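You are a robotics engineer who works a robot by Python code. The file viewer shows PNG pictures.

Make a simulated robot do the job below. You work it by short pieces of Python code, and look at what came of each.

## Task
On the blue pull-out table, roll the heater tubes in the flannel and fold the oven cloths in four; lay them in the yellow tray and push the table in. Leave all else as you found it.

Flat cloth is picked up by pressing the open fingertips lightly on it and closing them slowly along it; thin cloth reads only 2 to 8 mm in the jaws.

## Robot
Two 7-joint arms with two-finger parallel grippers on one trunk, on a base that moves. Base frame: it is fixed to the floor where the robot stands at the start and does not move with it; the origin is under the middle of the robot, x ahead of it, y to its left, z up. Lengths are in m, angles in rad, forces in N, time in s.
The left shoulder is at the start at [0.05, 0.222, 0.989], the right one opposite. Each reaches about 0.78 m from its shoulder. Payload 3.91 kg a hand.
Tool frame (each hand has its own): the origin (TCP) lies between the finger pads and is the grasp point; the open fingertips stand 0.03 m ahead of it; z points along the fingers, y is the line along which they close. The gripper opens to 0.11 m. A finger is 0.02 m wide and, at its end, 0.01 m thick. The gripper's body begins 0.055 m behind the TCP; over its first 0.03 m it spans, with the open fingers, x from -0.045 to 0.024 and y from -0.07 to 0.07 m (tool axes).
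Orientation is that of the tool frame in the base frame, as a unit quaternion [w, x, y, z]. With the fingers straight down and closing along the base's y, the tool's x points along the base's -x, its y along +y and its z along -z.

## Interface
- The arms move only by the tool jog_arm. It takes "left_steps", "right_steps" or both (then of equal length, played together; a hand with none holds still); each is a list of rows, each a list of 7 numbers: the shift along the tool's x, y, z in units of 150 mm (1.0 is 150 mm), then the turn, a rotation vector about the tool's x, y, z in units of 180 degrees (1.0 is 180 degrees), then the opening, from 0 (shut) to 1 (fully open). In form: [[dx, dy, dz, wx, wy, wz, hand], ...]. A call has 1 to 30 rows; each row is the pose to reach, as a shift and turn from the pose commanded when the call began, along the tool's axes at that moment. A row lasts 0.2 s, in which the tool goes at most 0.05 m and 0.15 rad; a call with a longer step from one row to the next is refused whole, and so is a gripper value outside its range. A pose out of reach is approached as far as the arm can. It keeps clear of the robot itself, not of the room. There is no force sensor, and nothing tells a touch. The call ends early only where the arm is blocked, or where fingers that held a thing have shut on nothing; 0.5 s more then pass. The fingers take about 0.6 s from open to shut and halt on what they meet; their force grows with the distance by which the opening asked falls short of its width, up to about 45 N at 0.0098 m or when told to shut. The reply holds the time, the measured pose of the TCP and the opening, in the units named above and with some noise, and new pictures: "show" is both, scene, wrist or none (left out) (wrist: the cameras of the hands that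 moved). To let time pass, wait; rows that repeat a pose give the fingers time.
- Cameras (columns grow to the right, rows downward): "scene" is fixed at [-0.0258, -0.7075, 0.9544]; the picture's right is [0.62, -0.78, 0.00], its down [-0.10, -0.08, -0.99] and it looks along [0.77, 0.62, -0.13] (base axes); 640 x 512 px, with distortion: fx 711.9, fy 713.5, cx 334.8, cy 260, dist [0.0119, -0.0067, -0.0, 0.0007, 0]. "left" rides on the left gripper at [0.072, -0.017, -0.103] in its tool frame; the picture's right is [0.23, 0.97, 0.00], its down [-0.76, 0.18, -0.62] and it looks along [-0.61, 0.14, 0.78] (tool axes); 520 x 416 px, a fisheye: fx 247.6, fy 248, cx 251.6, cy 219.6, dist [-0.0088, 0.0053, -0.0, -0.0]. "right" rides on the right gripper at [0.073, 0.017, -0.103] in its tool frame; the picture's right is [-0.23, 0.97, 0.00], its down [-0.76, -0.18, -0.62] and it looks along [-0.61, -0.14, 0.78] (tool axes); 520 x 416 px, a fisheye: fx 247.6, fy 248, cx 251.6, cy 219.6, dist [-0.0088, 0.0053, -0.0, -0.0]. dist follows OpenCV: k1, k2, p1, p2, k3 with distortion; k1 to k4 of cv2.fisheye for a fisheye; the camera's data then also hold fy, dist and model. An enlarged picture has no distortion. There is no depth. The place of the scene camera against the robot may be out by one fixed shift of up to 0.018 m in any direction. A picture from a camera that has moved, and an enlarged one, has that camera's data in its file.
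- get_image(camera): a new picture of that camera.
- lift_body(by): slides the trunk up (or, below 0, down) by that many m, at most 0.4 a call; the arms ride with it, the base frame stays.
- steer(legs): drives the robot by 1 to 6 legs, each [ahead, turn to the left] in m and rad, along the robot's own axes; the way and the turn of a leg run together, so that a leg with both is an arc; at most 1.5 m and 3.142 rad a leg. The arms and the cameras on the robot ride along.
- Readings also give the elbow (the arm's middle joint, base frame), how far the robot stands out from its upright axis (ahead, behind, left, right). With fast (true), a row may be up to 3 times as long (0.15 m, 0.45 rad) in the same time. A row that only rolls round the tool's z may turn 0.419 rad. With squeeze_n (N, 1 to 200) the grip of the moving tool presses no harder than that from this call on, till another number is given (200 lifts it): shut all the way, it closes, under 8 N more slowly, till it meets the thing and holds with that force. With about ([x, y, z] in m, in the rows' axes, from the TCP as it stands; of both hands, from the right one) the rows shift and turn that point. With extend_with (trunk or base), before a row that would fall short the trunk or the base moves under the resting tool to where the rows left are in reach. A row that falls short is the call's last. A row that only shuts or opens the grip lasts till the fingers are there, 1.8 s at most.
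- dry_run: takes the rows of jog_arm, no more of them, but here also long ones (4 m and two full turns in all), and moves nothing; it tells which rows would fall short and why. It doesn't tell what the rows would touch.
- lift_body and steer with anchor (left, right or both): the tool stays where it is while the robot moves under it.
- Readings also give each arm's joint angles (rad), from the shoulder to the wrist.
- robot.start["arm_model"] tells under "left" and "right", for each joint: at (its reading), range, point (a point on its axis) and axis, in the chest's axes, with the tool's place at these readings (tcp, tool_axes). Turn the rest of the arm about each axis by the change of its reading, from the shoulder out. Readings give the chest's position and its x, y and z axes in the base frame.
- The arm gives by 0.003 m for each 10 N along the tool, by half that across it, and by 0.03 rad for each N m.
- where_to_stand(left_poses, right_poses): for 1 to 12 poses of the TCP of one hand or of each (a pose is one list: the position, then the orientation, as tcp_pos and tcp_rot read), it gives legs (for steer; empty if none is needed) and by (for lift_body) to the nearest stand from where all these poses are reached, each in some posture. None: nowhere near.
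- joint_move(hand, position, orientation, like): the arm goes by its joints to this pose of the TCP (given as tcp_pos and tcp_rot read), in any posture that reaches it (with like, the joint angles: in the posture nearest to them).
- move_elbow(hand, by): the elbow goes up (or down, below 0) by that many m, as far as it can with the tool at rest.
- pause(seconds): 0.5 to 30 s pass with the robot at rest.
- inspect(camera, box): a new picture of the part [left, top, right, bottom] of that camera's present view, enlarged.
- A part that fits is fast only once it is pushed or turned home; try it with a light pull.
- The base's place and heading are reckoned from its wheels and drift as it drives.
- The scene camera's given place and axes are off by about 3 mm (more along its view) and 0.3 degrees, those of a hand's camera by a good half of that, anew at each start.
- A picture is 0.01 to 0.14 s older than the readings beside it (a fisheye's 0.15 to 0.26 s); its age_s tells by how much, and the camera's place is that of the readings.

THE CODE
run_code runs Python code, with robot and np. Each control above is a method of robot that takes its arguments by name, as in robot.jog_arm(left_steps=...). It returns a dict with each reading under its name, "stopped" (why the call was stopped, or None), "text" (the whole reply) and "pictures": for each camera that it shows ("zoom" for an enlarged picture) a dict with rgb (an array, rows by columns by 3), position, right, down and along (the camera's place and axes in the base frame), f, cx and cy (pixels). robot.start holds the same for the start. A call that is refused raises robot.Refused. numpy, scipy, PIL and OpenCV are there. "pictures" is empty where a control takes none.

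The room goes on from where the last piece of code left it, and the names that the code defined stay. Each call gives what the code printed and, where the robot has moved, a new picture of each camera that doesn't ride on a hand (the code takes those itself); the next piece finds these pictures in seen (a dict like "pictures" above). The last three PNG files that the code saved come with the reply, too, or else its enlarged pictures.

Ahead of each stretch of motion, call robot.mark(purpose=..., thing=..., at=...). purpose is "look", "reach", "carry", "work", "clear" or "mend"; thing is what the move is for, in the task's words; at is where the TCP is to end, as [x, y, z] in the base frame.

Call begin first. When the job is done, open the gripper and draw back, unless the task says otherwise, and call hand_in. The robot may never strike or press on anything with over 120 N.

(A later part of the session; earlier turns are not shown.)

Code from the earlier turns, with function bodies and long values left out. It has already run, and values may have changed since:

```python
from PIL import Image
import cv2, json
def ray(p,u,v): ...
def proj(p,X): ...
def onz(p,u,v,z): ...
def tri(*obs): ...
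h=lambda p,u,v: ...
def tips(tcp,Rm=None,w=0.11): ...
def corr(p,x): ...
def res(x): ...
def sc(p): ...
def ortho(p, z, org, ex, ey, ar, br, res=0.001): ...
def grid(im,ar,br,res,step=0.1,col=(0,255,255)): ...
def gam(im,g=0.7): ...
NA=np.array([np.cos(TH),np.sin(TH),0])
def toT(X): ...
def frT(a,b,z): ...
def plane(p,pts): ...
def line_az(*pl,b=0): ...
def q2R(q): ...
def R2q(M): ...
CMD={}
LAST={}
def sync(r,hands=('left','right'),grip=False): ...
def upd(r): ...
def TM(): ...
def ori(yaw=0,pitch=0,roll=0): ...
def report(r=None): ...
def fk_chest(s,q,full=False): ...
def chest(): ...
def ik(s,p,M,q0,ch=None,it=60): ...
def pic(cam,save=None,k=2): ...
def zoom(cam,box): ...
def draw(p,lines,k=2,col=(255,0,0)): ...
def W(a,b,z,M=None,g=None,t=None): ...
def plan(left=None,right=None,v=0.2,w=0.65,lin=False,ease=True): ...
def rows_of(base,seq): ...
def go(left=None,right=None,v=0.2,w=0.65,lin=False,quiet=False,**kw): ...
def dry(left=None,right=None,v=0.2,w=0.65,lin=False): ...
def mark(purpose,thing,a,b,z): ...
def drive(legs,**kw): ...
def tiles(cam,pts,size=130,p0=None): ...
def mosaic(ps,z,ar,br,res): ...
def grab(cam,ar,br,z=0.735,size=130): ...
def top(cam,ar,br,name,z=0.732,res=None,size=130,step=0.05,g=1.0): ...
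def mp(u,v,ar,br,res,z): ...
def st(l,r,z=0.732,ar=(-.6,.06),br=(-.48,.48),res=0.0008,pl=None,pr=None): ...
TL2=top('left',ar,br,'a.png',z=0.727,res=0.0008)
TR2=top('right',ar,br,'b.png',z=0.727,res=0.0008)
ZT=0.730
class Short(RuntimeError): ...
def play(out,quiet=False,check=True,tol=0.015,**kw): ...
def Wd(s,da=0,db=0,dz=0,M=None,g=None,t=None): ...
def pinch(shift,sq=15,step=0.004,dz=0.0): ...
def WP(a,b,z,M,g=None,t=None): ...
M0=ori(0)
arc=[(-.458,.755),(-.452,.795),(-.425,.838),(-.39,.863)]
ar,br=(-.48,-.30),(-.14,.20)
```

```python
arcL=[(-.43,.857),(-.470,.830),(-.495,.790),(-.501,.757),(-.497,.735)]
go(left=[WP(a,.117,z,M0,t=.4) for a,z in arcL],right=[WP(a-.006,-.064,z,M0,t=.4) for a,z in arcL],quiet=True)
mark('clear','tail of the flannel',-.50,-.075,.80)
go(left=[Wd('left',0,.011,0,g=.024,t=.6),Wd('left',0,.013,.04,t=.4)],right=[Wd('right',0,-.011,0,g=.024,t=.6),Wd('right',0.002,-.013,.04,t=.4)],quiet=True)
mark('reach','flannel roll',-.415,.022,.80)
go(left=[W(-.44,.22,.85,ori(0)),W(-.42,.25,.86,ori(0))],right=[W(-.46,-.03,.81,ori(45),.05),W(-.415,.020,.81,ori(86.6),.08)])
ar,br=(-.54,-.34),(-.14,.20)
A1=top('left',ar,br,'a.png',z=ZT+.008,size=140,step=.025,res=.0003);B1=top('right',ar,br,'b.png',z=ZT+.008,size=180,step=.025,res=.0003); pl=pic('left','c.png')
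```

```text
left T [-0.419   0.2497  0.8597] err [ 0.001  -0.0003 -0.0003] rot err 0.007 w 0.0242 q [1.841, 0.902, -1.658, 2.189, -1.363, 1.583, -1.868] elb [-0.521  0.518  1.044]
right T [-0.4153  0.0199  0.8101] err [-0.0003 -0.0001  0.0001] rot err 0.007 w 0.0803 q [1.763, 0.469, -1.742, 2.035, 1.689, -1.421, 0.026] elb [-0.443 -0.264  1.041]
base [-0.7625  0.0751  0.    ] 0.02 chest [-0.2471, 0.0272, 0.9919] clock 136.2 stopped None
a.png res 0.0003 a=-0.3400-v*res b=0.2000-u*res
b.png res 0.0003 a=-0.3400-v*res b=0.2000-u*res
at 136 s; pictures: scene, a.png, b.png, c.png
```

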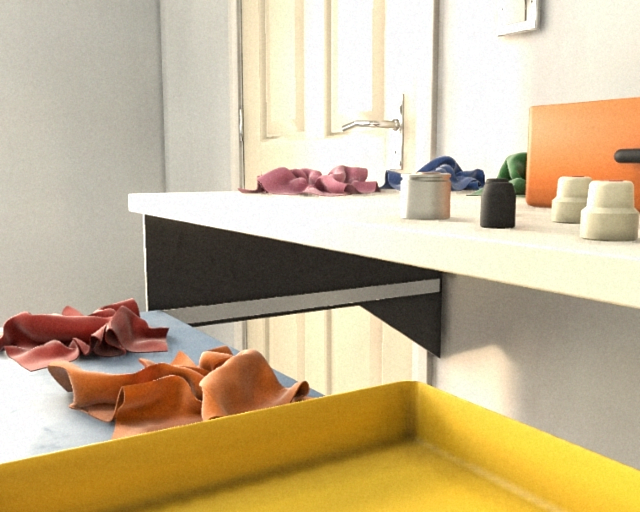

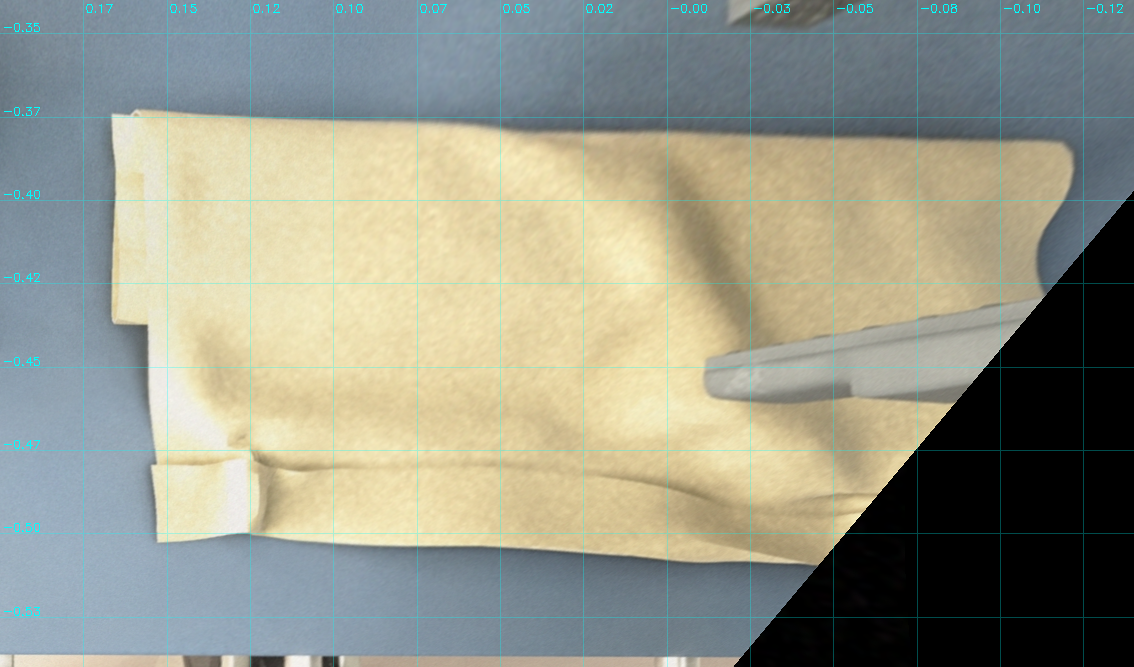

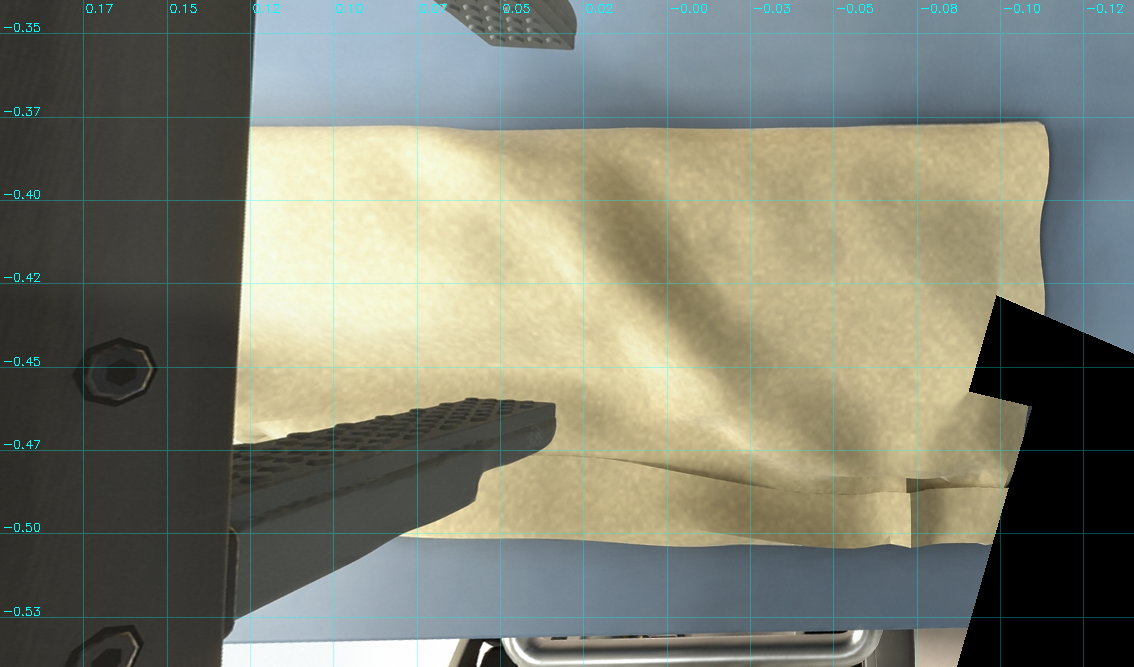

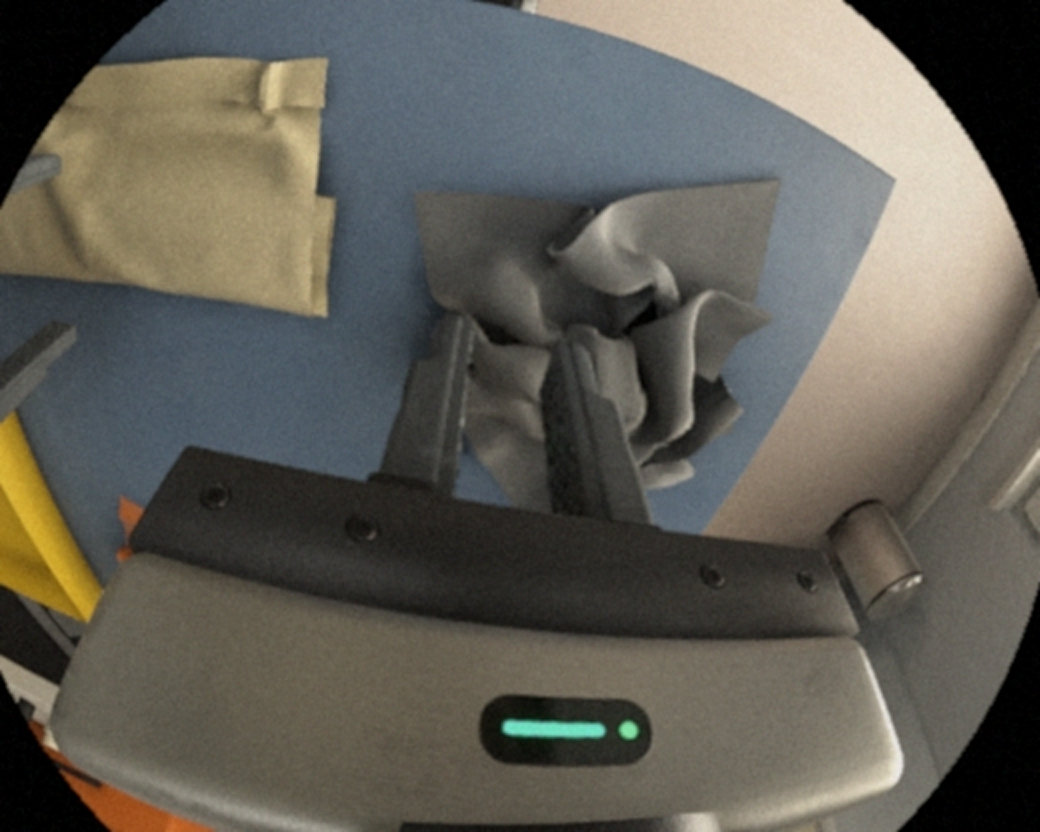

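```python
ar,br=(-.34,.08),(-.46,-.10)
im1=mosaic(TR2,.775,ar,br,.0005); im2=mosaic(TR2,.733,ar,br,.0005); im3=mosaic(TL2,.775,ar,br,.0005)
Image.fromarray(np.hstack([grid(im1,ar,br,.0005,.05),grid(im3,ar,br,.0005,.05)])).save('a.png')
Image.fromarray(np.hstack([grid(im2,ar,br,.0005,.05),grid(mosaic(TL2,.733,ar,br,.0005),ar,br,.0005,.05)])).save('b.png')
S3=pic('scene'); print('far-left rim corner',toT(onz(S3,414,381,.775)),'floor corner',toT(onz(S3,414,441,.733)))
c,Rc=chest()
for fw in(0,.03):
    for a,b,z in[(-.137,-.186,.764),(-.14,-.27,.81),(-.16,-.27,.84)]:
        q,e=ik('right',frT(a,b,z),ori(0),[1.7,.6,-1.7,1.0,1.7,-1.4,.6],ch=(c+fw*NA,Rc),it=200); print(fw,a,b,z,q.round(2),round(e,4))
```

```text
far-left rim corner [ 0.0335 -0.1375  0.775 ] floor corner [ 0.0231 -0.1513  0.733 ]
0 -0.137 -0.186 0.764 [ 1.55  0.3  -1.74  0.48  1.72 -1.47  0.18] 0.0
0 -0.14 -0.27 0.81 [ 1.61  0.34 -1.73  0.27  1.72 -1.56 -0.07] 0.0002
0 -0.16 -0.27 0.84 [ 1.69  0.54 -1.74  0.65  1.72 -1.59  0.11] 0.0001
0.03 -0.137 -0.186 0.764 [ 1.58  0.49 -1.76  0.86  1.7  -1.44  0.37] 0.0
0.03 -0.14 -0.27 0.81 [ 1.65  0.6  -1.74  0.78  1.71 -1.53  0.17] 0.0
0.03 -0.16 -0.27 0.84 [ 1.72  0.7  -1.74  0.96  1.71 -1.58  0.25] 0.0
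at 136 s; pictures: a.png, b.png
```

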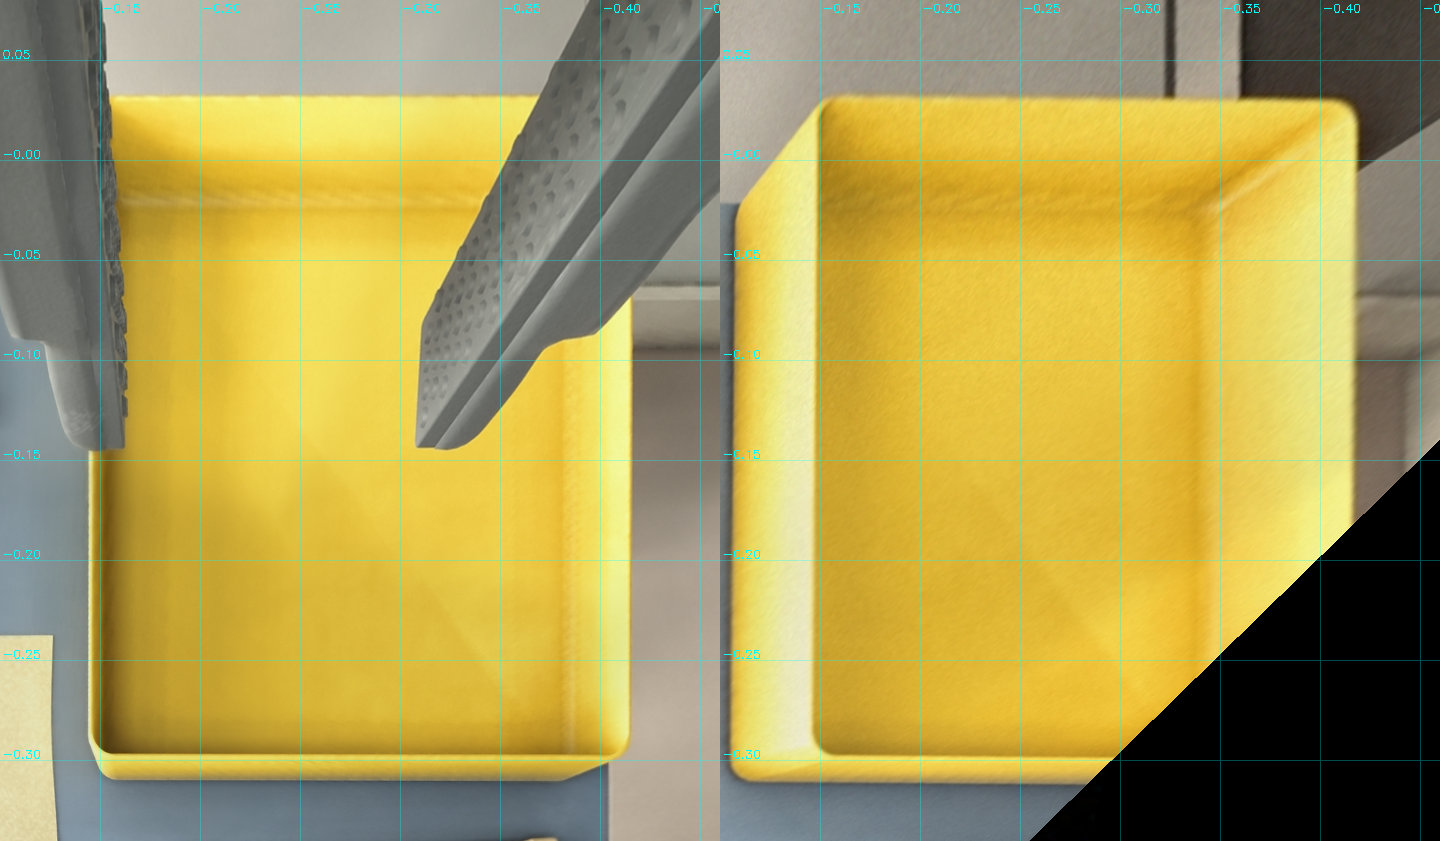

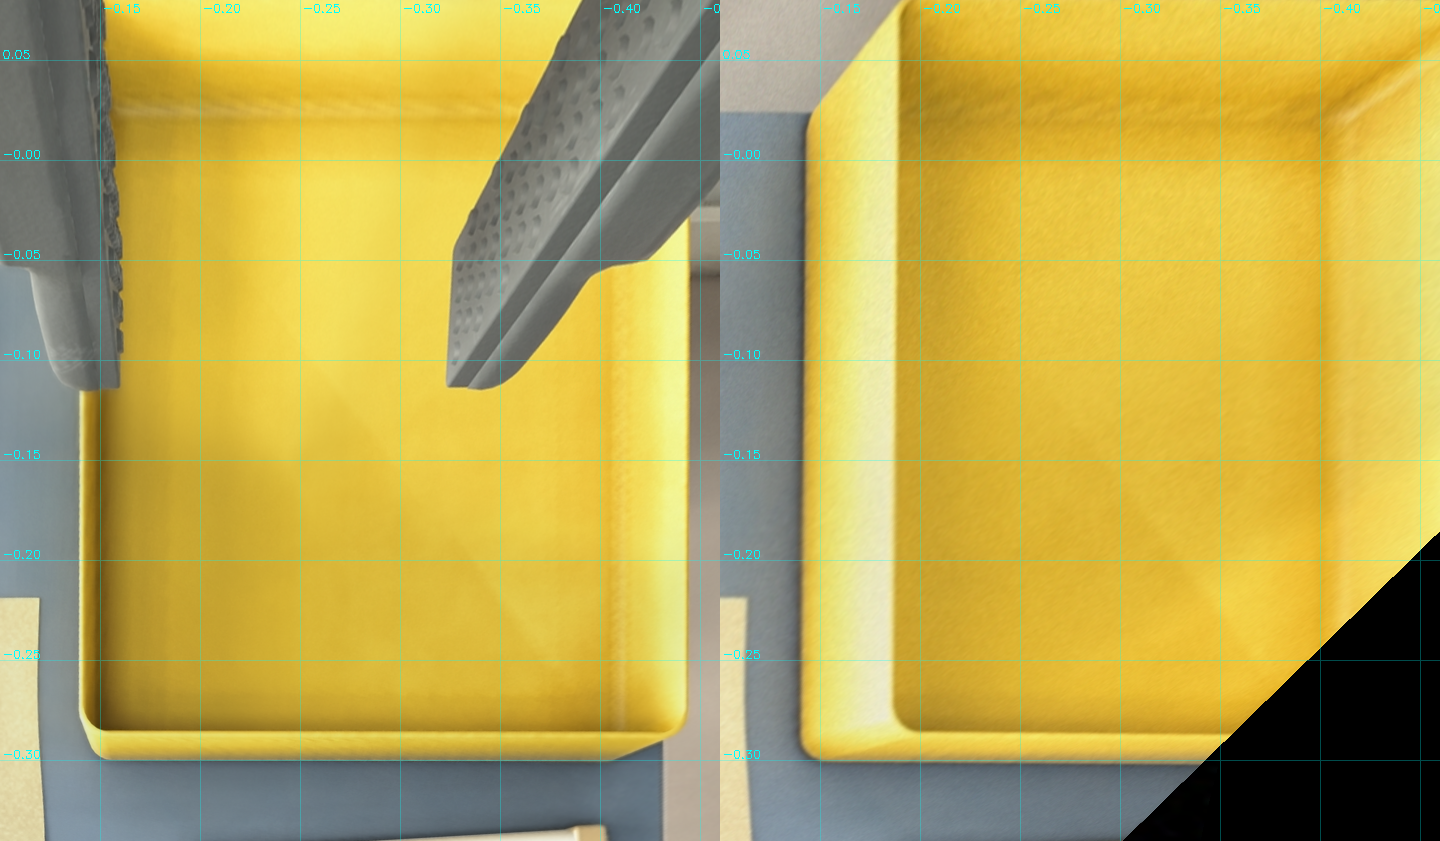

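```python
mark('reach','flannel roll',-.411,.021,.759)
Mg=ori(87.5,-0.7)
go(right=[W(-.4095,.021,.7585,Mg,g=.080,t=.8)])
p0,M,g0=CMD['right']; seq=[]
for i in range(1,8):
    f=i/7; seq.append([p0-0.003*f*NA,M,(0.080-0.034*f)/0.11])
seq+=[[seq[-1][0],M,0]]
play({'right':seq},squeeze_n=40)
BOX=[150,0,330,150]
F=[(LAST['clock'],LAST['right_gripper_width'],zoom('right',BOX))]
mark('work','flannel roll: check the grip with a short lift',-.4125,.021,.770)
go(right=[Wd('right',dz=.0115,t=.4)])
F.append((LAST['clock'],LAST['right_gripper_width'],zoom('right',BOX)))
r=robot.pause(seconds=0.5); upd(r)
F.append((LAST['clock'],LAST['right_gripper_width'],zoom('right',BOX)))
print([(f[0],f[1],f[2]['age_s']) for f in F])
Image.fromarray(np.hstack([f[2]['rgb'] for f in F])).save('a.png')
pl=pic('left','b.png')
```

```text
left T [-0.4192  0.2497  0.8599] err [ 0.0008 -0.0003 -0.0001] rot err 0.007 w 0.0242 q [1.841, 0.902, -1.658, 2.189, -1.365, 1.583, -1.868] elb [-0.521  0.518  1.044]
right T [-0.4095  0.0207  0.7606] err [ 0.     -0.0003  0.0021] rot err 0.004 w 0.0803 q [1.66, 0.456, -1.81, 1.995, 1.574, -1.353, 0.009] elb [-0.438 -0.26   1.012]
base [-0.7625  0.0751  0.    ] 0.02 chest [-0.2473, 0.0274, 0.9921] clock 137.4 stopped None
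left T [-0.4193  0.2497  0.8597] err [ 0.0007 -0.0003 -0.0003] rot err 0.007 w 0.0242 q [1.841, 0.902, -1.658, 2.189, -1.365, 1.583, -1.868] elb [-0.521  0.518  1.044]
right T [-0.411  0.022  0.764] err [0.0015 0.001  0.0055] rot err 0.01 w 0.018 q [1.667, 0.452, -1.803, 2.005, 1.573, -1.36, 0.019] elb [-0.437 -0.26   1.014]
base [-0.7624  0.0751  0.    ] 0.02 chest [-0.2474, 0.0275, 0.992] clock 145.7 stopped None
left T [-0.4189  0.2497  0.8599] err [ 0.0011 -0.0003 -0.0001] rot err 0.007 w 0.0242 q [1.843, 0.902, -1.656, 2.189, -1.361, 1.585, -1.868] elb [-0.521  0.518  1.044]
right T [-0.4124  0.0209  0.7694] err [ 0.0001 -0.0001 -0.0006] rot err 0.005 w 0.018 q [1.695, 0.452, -1.812, 2.011, 1.604, -1.356, 0.017] elb [-0.438 -0.26   1.021]
base [-0.7625  0.0751  0.    ] 0.02 chest [-0.247, 0.0273, 0.9915] clock 146.8 stopped None
[(145.7, 0.018, 0.231), (146.8, 0.018, 0.236), (147.4, 0.018, 0.247)]
at 147 s; pictures: scene, a.png, b.png
```

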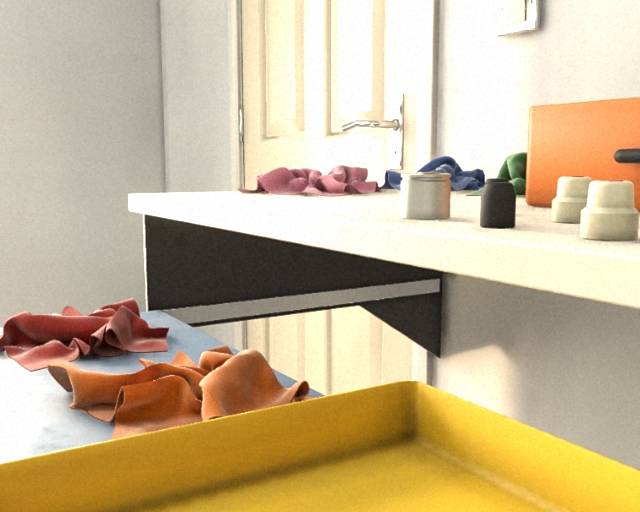

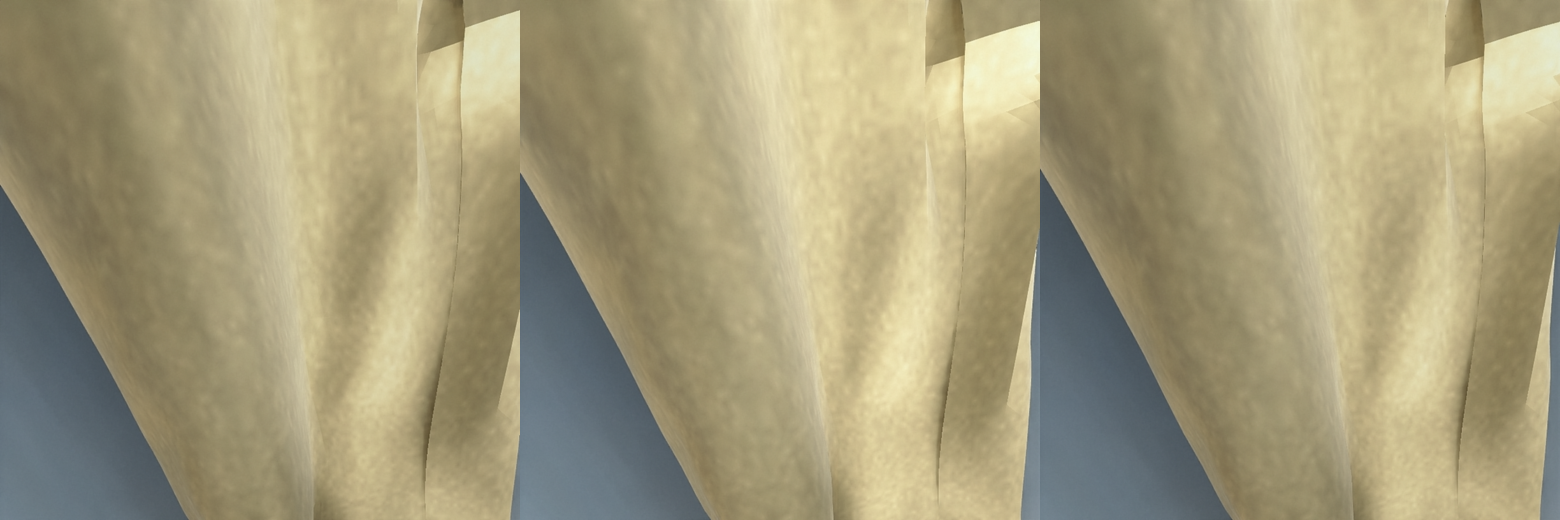

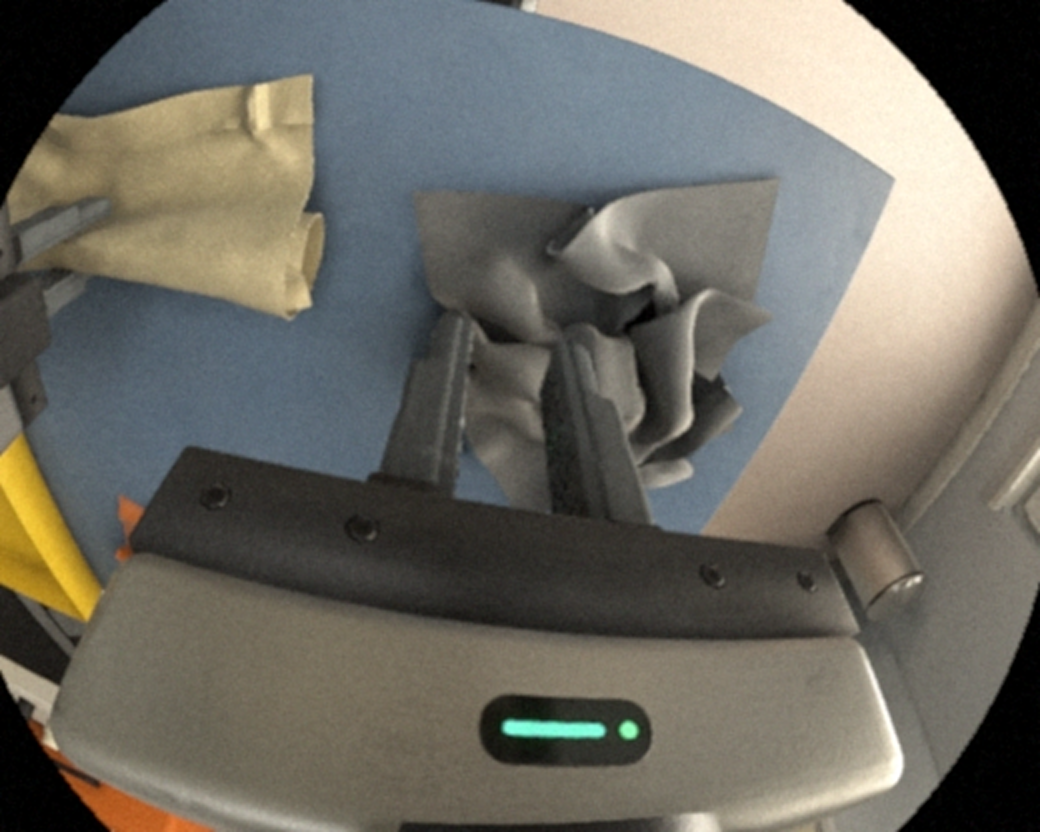

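```python
def flow(A,B,pts,w=40):
    ga=cv2.cvtColor(A['rgb'],cv2.COLOR_RGB2GRAY).astype(np.float32); gb=cv2.cvtColor(B['rgb'],cv2.COLOR_RGB2GRAY).astype(np.float32)
    hp=lambda g: cv2.GaussianBlur(g,(0,0),1.5)-cv2.GaussianBlur(g,(0,0),8)
    ga,gb=hp(ga),hp(gb); out=[]
    for u,v in pts:
        t=ga[v-w:v+w,u-w:u+w]; s=gb[v-w-20:v+w+20,u-w-20:u+w+20]
        m=cv2.matchTemplate(s,t,cv2.TM_CCOEFF_NORMED); _,mx,_,l=cv2.minMaxLoc(m); out.append((l[0]-20,l[1]-20,round(mx,2)))
    return out
pts=[(150,80),(200,80),(170,200),(220,250),(230,400),(250,450),(350,100)]
print(F[0][2]['f']); print(flow(F[0][2],F[1][2],pts)); print(flow(F[1][2],F[2][2],pts))
pr=pic('right','a.png'); z=zoom('left',[0,30,180,180]); Image.fromarray(z['rgb']).resize((1040,1040)).save('b.png'); print(robot.get_image(camera='left').get('taken'))
```

```text
476.8
[(-1, -2, 0.93), (-3, 1, 0.73), (-1, -2, 0.89), (-2, -3, 0.92), (-2, -4, 0.91), (-1, -4, 0.9), (-9, 8, 0.78)]
[(1, 0, 0.97), (1, 1, 0.97), (1, 0, 0.97), (0, 0, 0.97), (1, -1, 0.96), (0, -1, 0.96), (0, 1, 0.95)]
at 147 s; pictures: a.png, b.png
```

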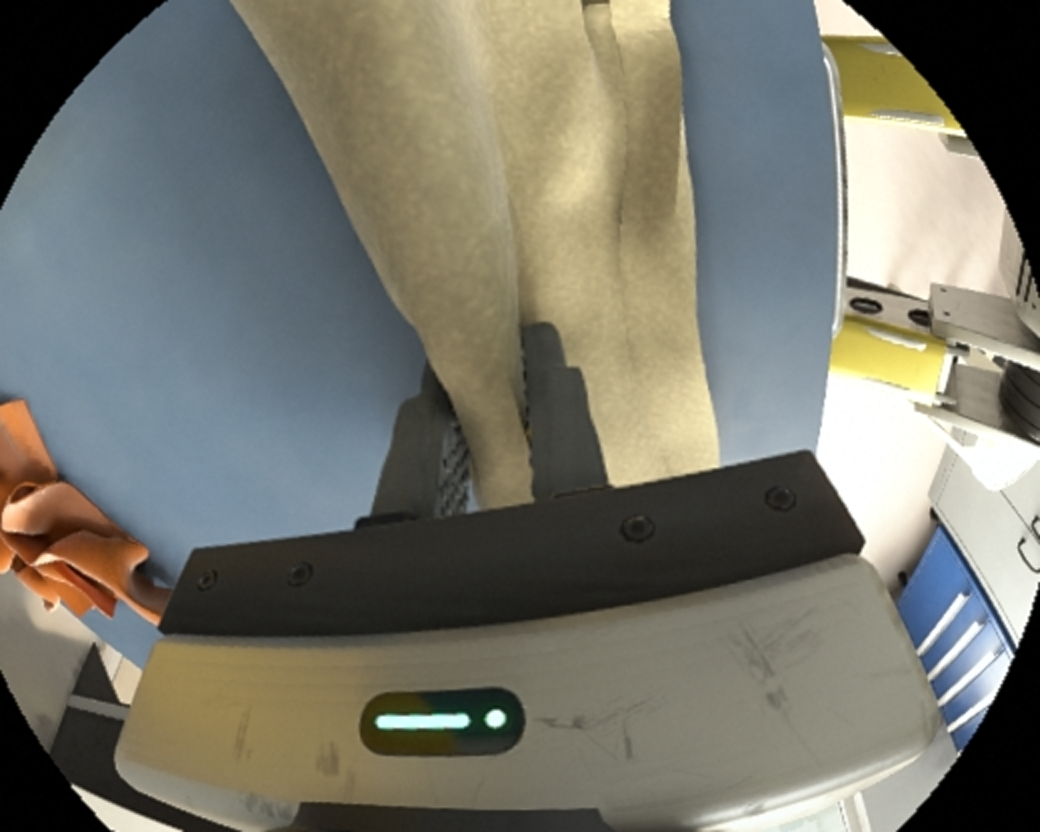

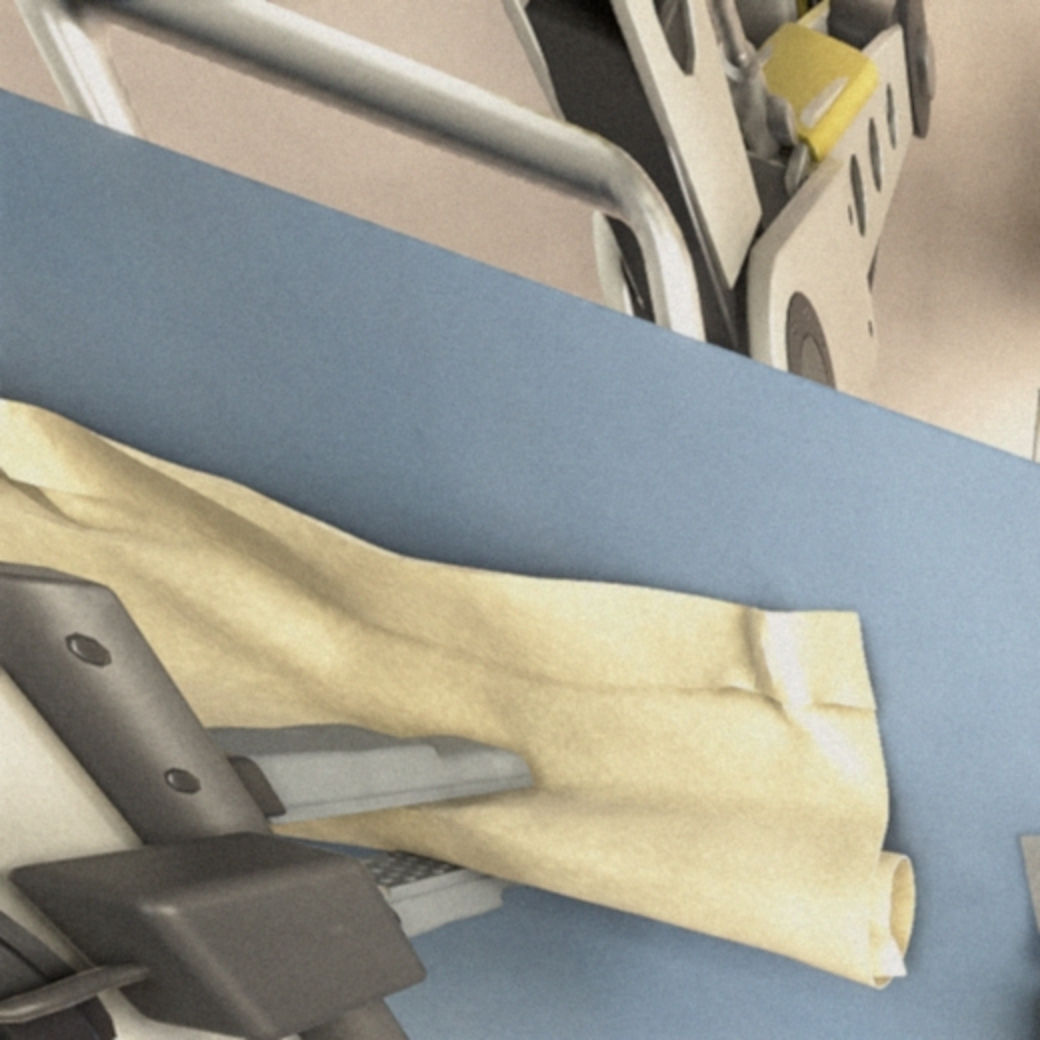

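```python
mark('carry','flannel roll to the yellow tray',-.137,-.19,.77)
go(right=[W(-.41,.02,.795,t=.8)])
F.append((LAST['clock'],LAST['right_gripper_width'],zoom('right',BOX)))
print(flow(F[2][2],F[3][2],pts))
pr=pic('right','a.png'); z=zoom('left',[0,30,180,180]); Image.fromarray(z['rgb']).resize((1040,1040)).save('b.png')
```

```text
left T [-0.419   0.2497  0.8597] err [ 0.001  -0.0003 -0.0003] rot err 0.007 w 0.0242 q [1.843, 0.902, -1.658, 2.189, -1.363, 1.585, -1.868] elb [-0.521  0.518  1.044]
right T [-0.4099  0.0198  0.795 ] err [ 0.0001 -0.0002  0.    ] rot err 0.005 w 0.018 q [1.735, 0.464, -1.766, 2.011, 1.663, -1.398, 0.0] elb [-0.441 -0.263  1.033]
base [-0.7625  0.0751  0.    ] 0.02 chest [-0.247, 0.0272, 0.9916] clock 148.5 stopped None
[(-3, -8, 0.78), (-6, 0, 0.41), (-2, -4, 0.86), (-3, -2, 0.77), (0, 2, 0.91), (0, 3, 0.92), (1, -3, 0.2)]
at 149 s; pictures: scene, a.png, b.png
```

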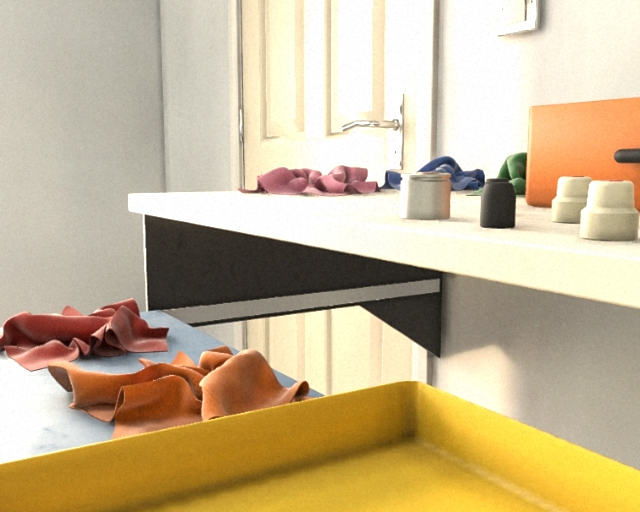

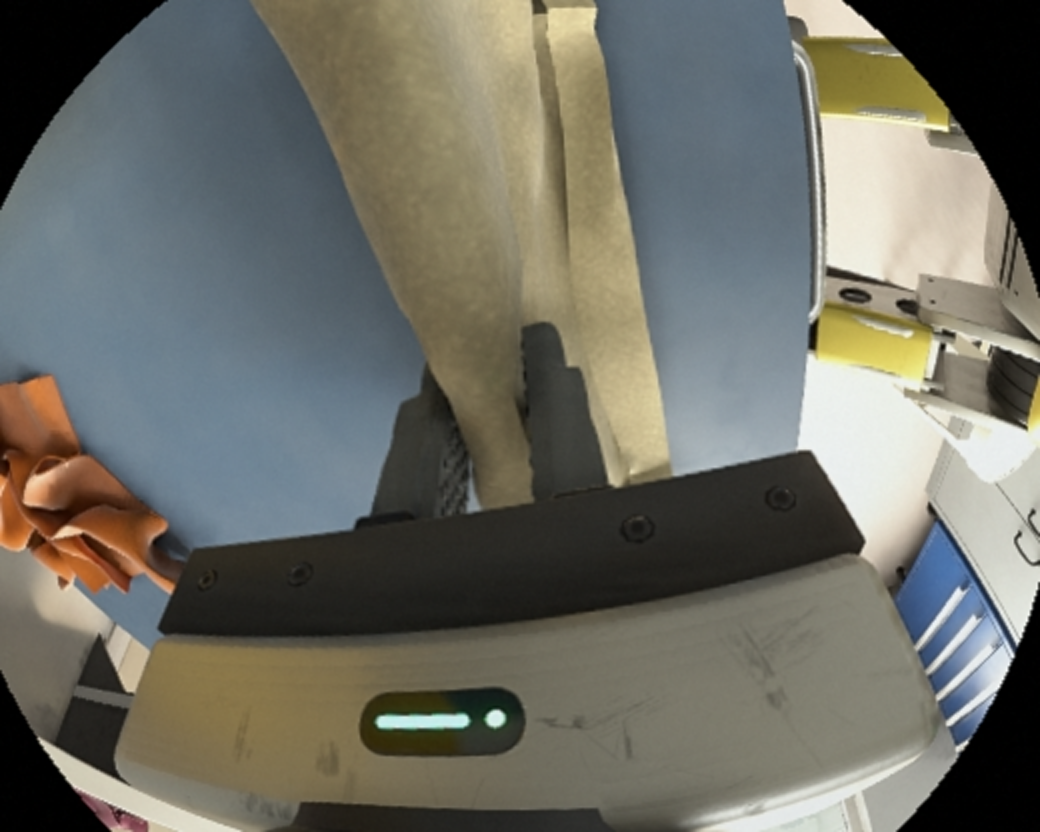

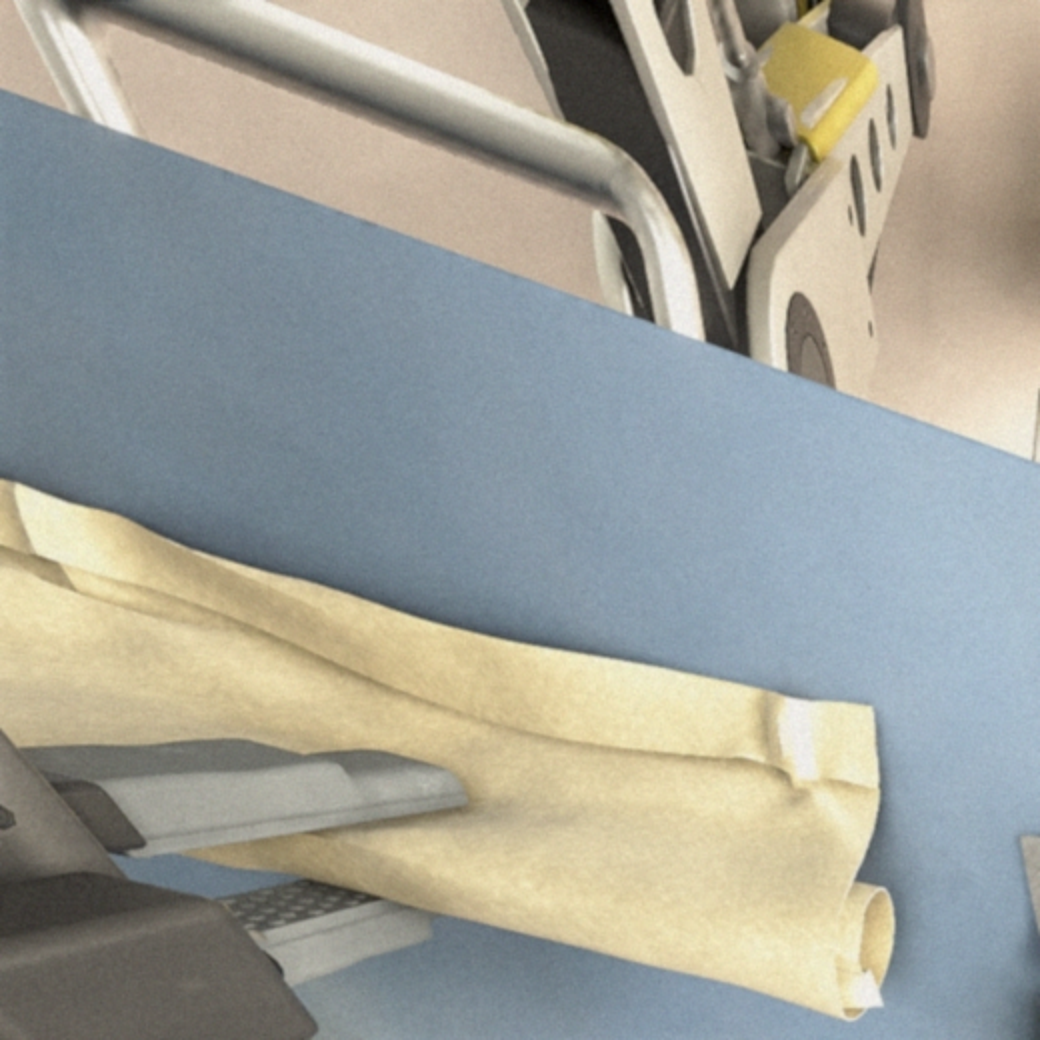

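```python
go(right=[W(-.40,.005,.865),W(-.29,-.14,.878,ori(42)),W(-.18,-.255,.868,ori(0)),W(-.146,-.268,.838,t=.6)],v=.18)
pr=pic('right','a.png'); z=zoom('left',[0,150,130,330]); Image.fromarray(z['rgb']).resize((1040,1040)).save('b.png'); pic('scene','c.png');
```

```text
left T [-0.4189  0.2497  0.8596] err [ 0.0011 -0.0003 -0.0004] rot err 0.007 w 0.0242 q [1.843, 0.902, -1.656, 2.189, -1.363, 1.585, -1.868] elb [-0.521  0.518  1.043]
right T [-0.1453 -0.2675  0.838 ] err [0.0007 0.0005 0.    ] rot err 0.006 w 0.018 q [1.677, 0.41, -1.773, 0.415, 1.758, -1.597, -0.005] elb [-0.433 -0.248  1.017]
base [-0.7624  0.0751  0.    ] 0.02 chest [-0.2469, 0.0272, 0.9913] clock 152.7 stopped None
at 153 s; pictures: scene, a.png, b.png, c.png
```

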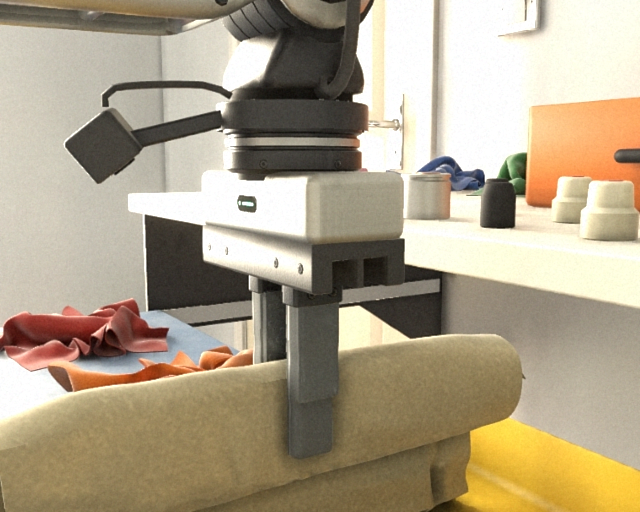

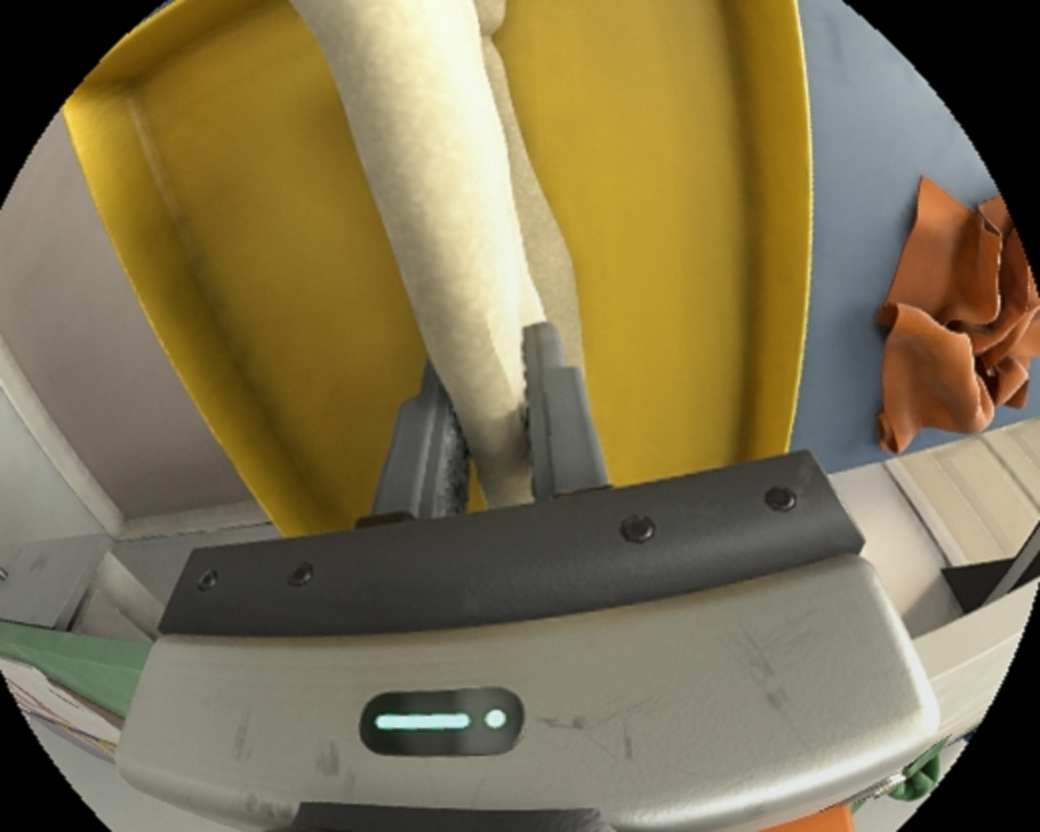

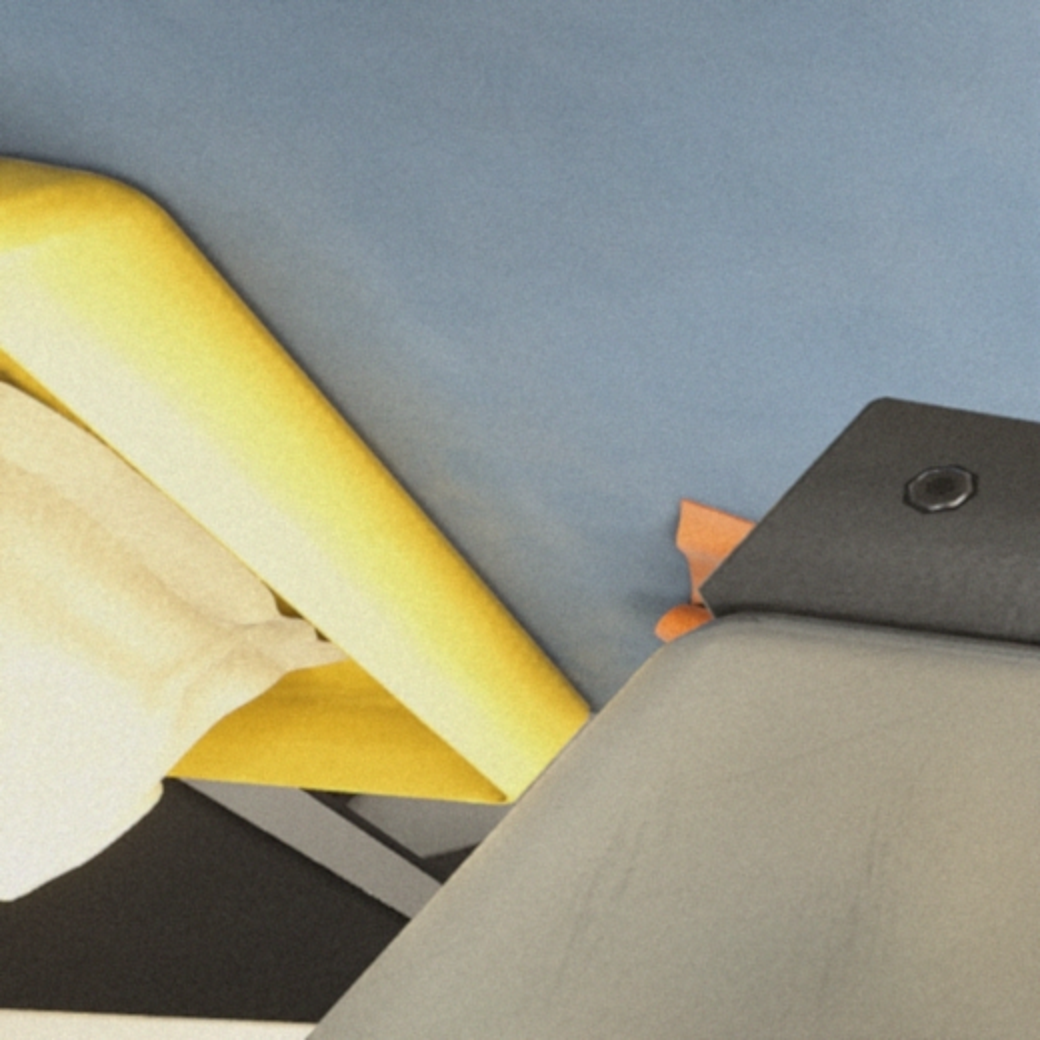

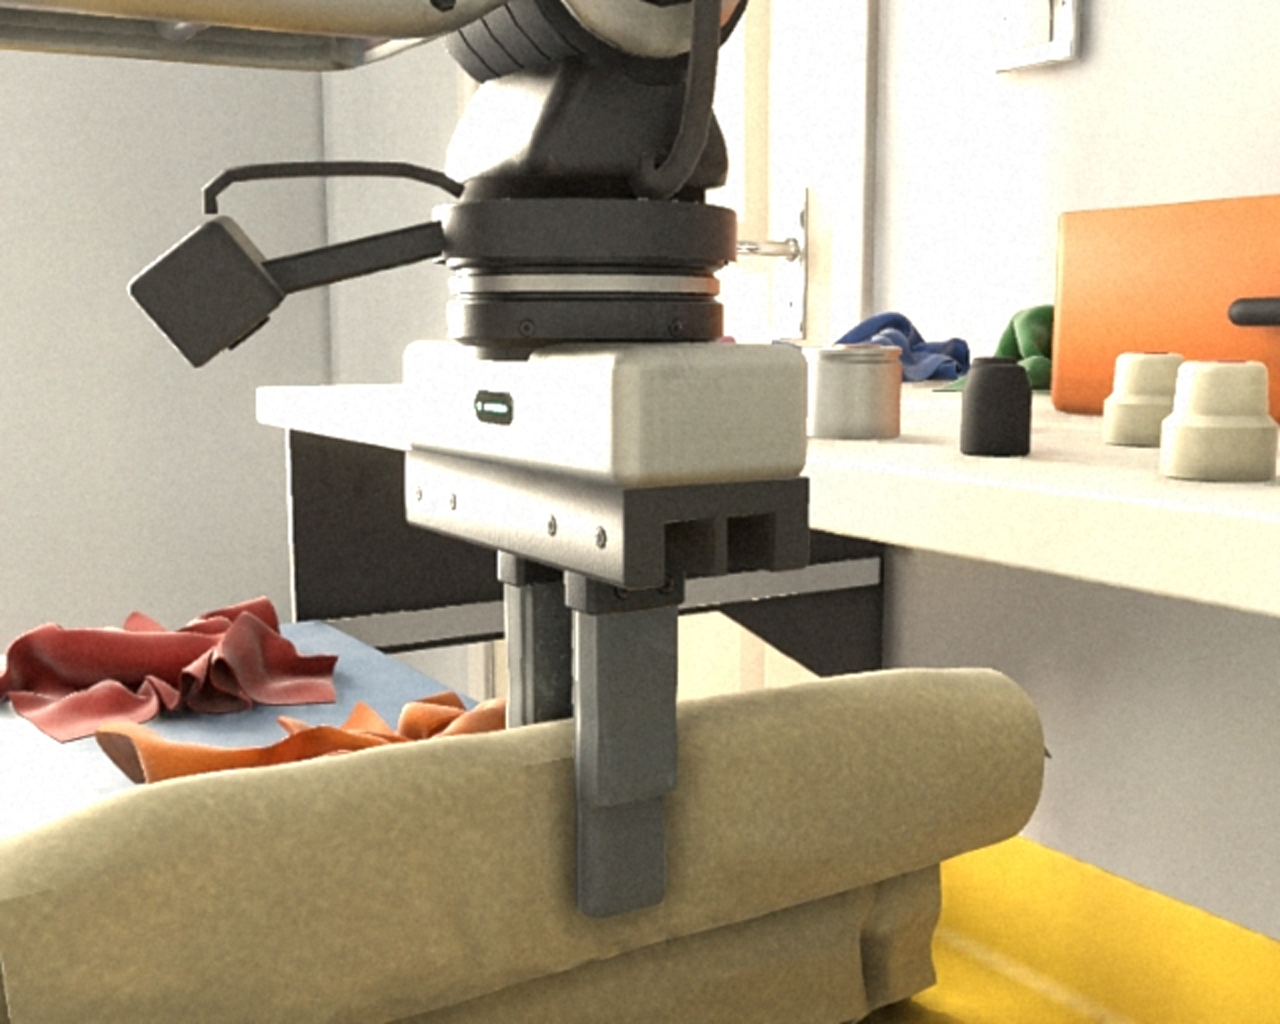

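```python
mark('carry','flannel roll into the yellow tray, onto its tail',-.14,-.187,.773)
go(right=[WP(-.145,-.268,.794,ori(0),t=.4),WP(-.144,-.235,.780,ori(0,0,4),t=.6),WP(-.143,-.200,.759,ori(0,0,12),t=.6),WP(-.142,-.176,.746,ori(0,0,18),t=.6)])
pr=pic('right','a.png'); pic('scene','c.png');
```

```text
left T [-0.419   0.2497  0.8596] err [ 0.001  -0.0003 -0.0004] rot err 0.007 w 0.0242 q [1.843, 0.902, -1.656, 2.189, -1.363, 1.585, -1.868] elb [-0.521  0.518  1.043]
right T [-0.1415 -0.1857  0.7751] err [ 0.0005 -0.0004  0.0006] rot err 0.003 w 0.018 q [1.51, 0.386, -1.574, 0.44, 1.887, -1.492, 0.031] elb [-0.43  -0.24   0.974]
base [-0.7625  0.0751  0.    ] 0.02 chest [-0.247, 0.0272, 0.9914] clock 155.5 stopped None
at 156 s; pictures: scene, a.png, c.png
```

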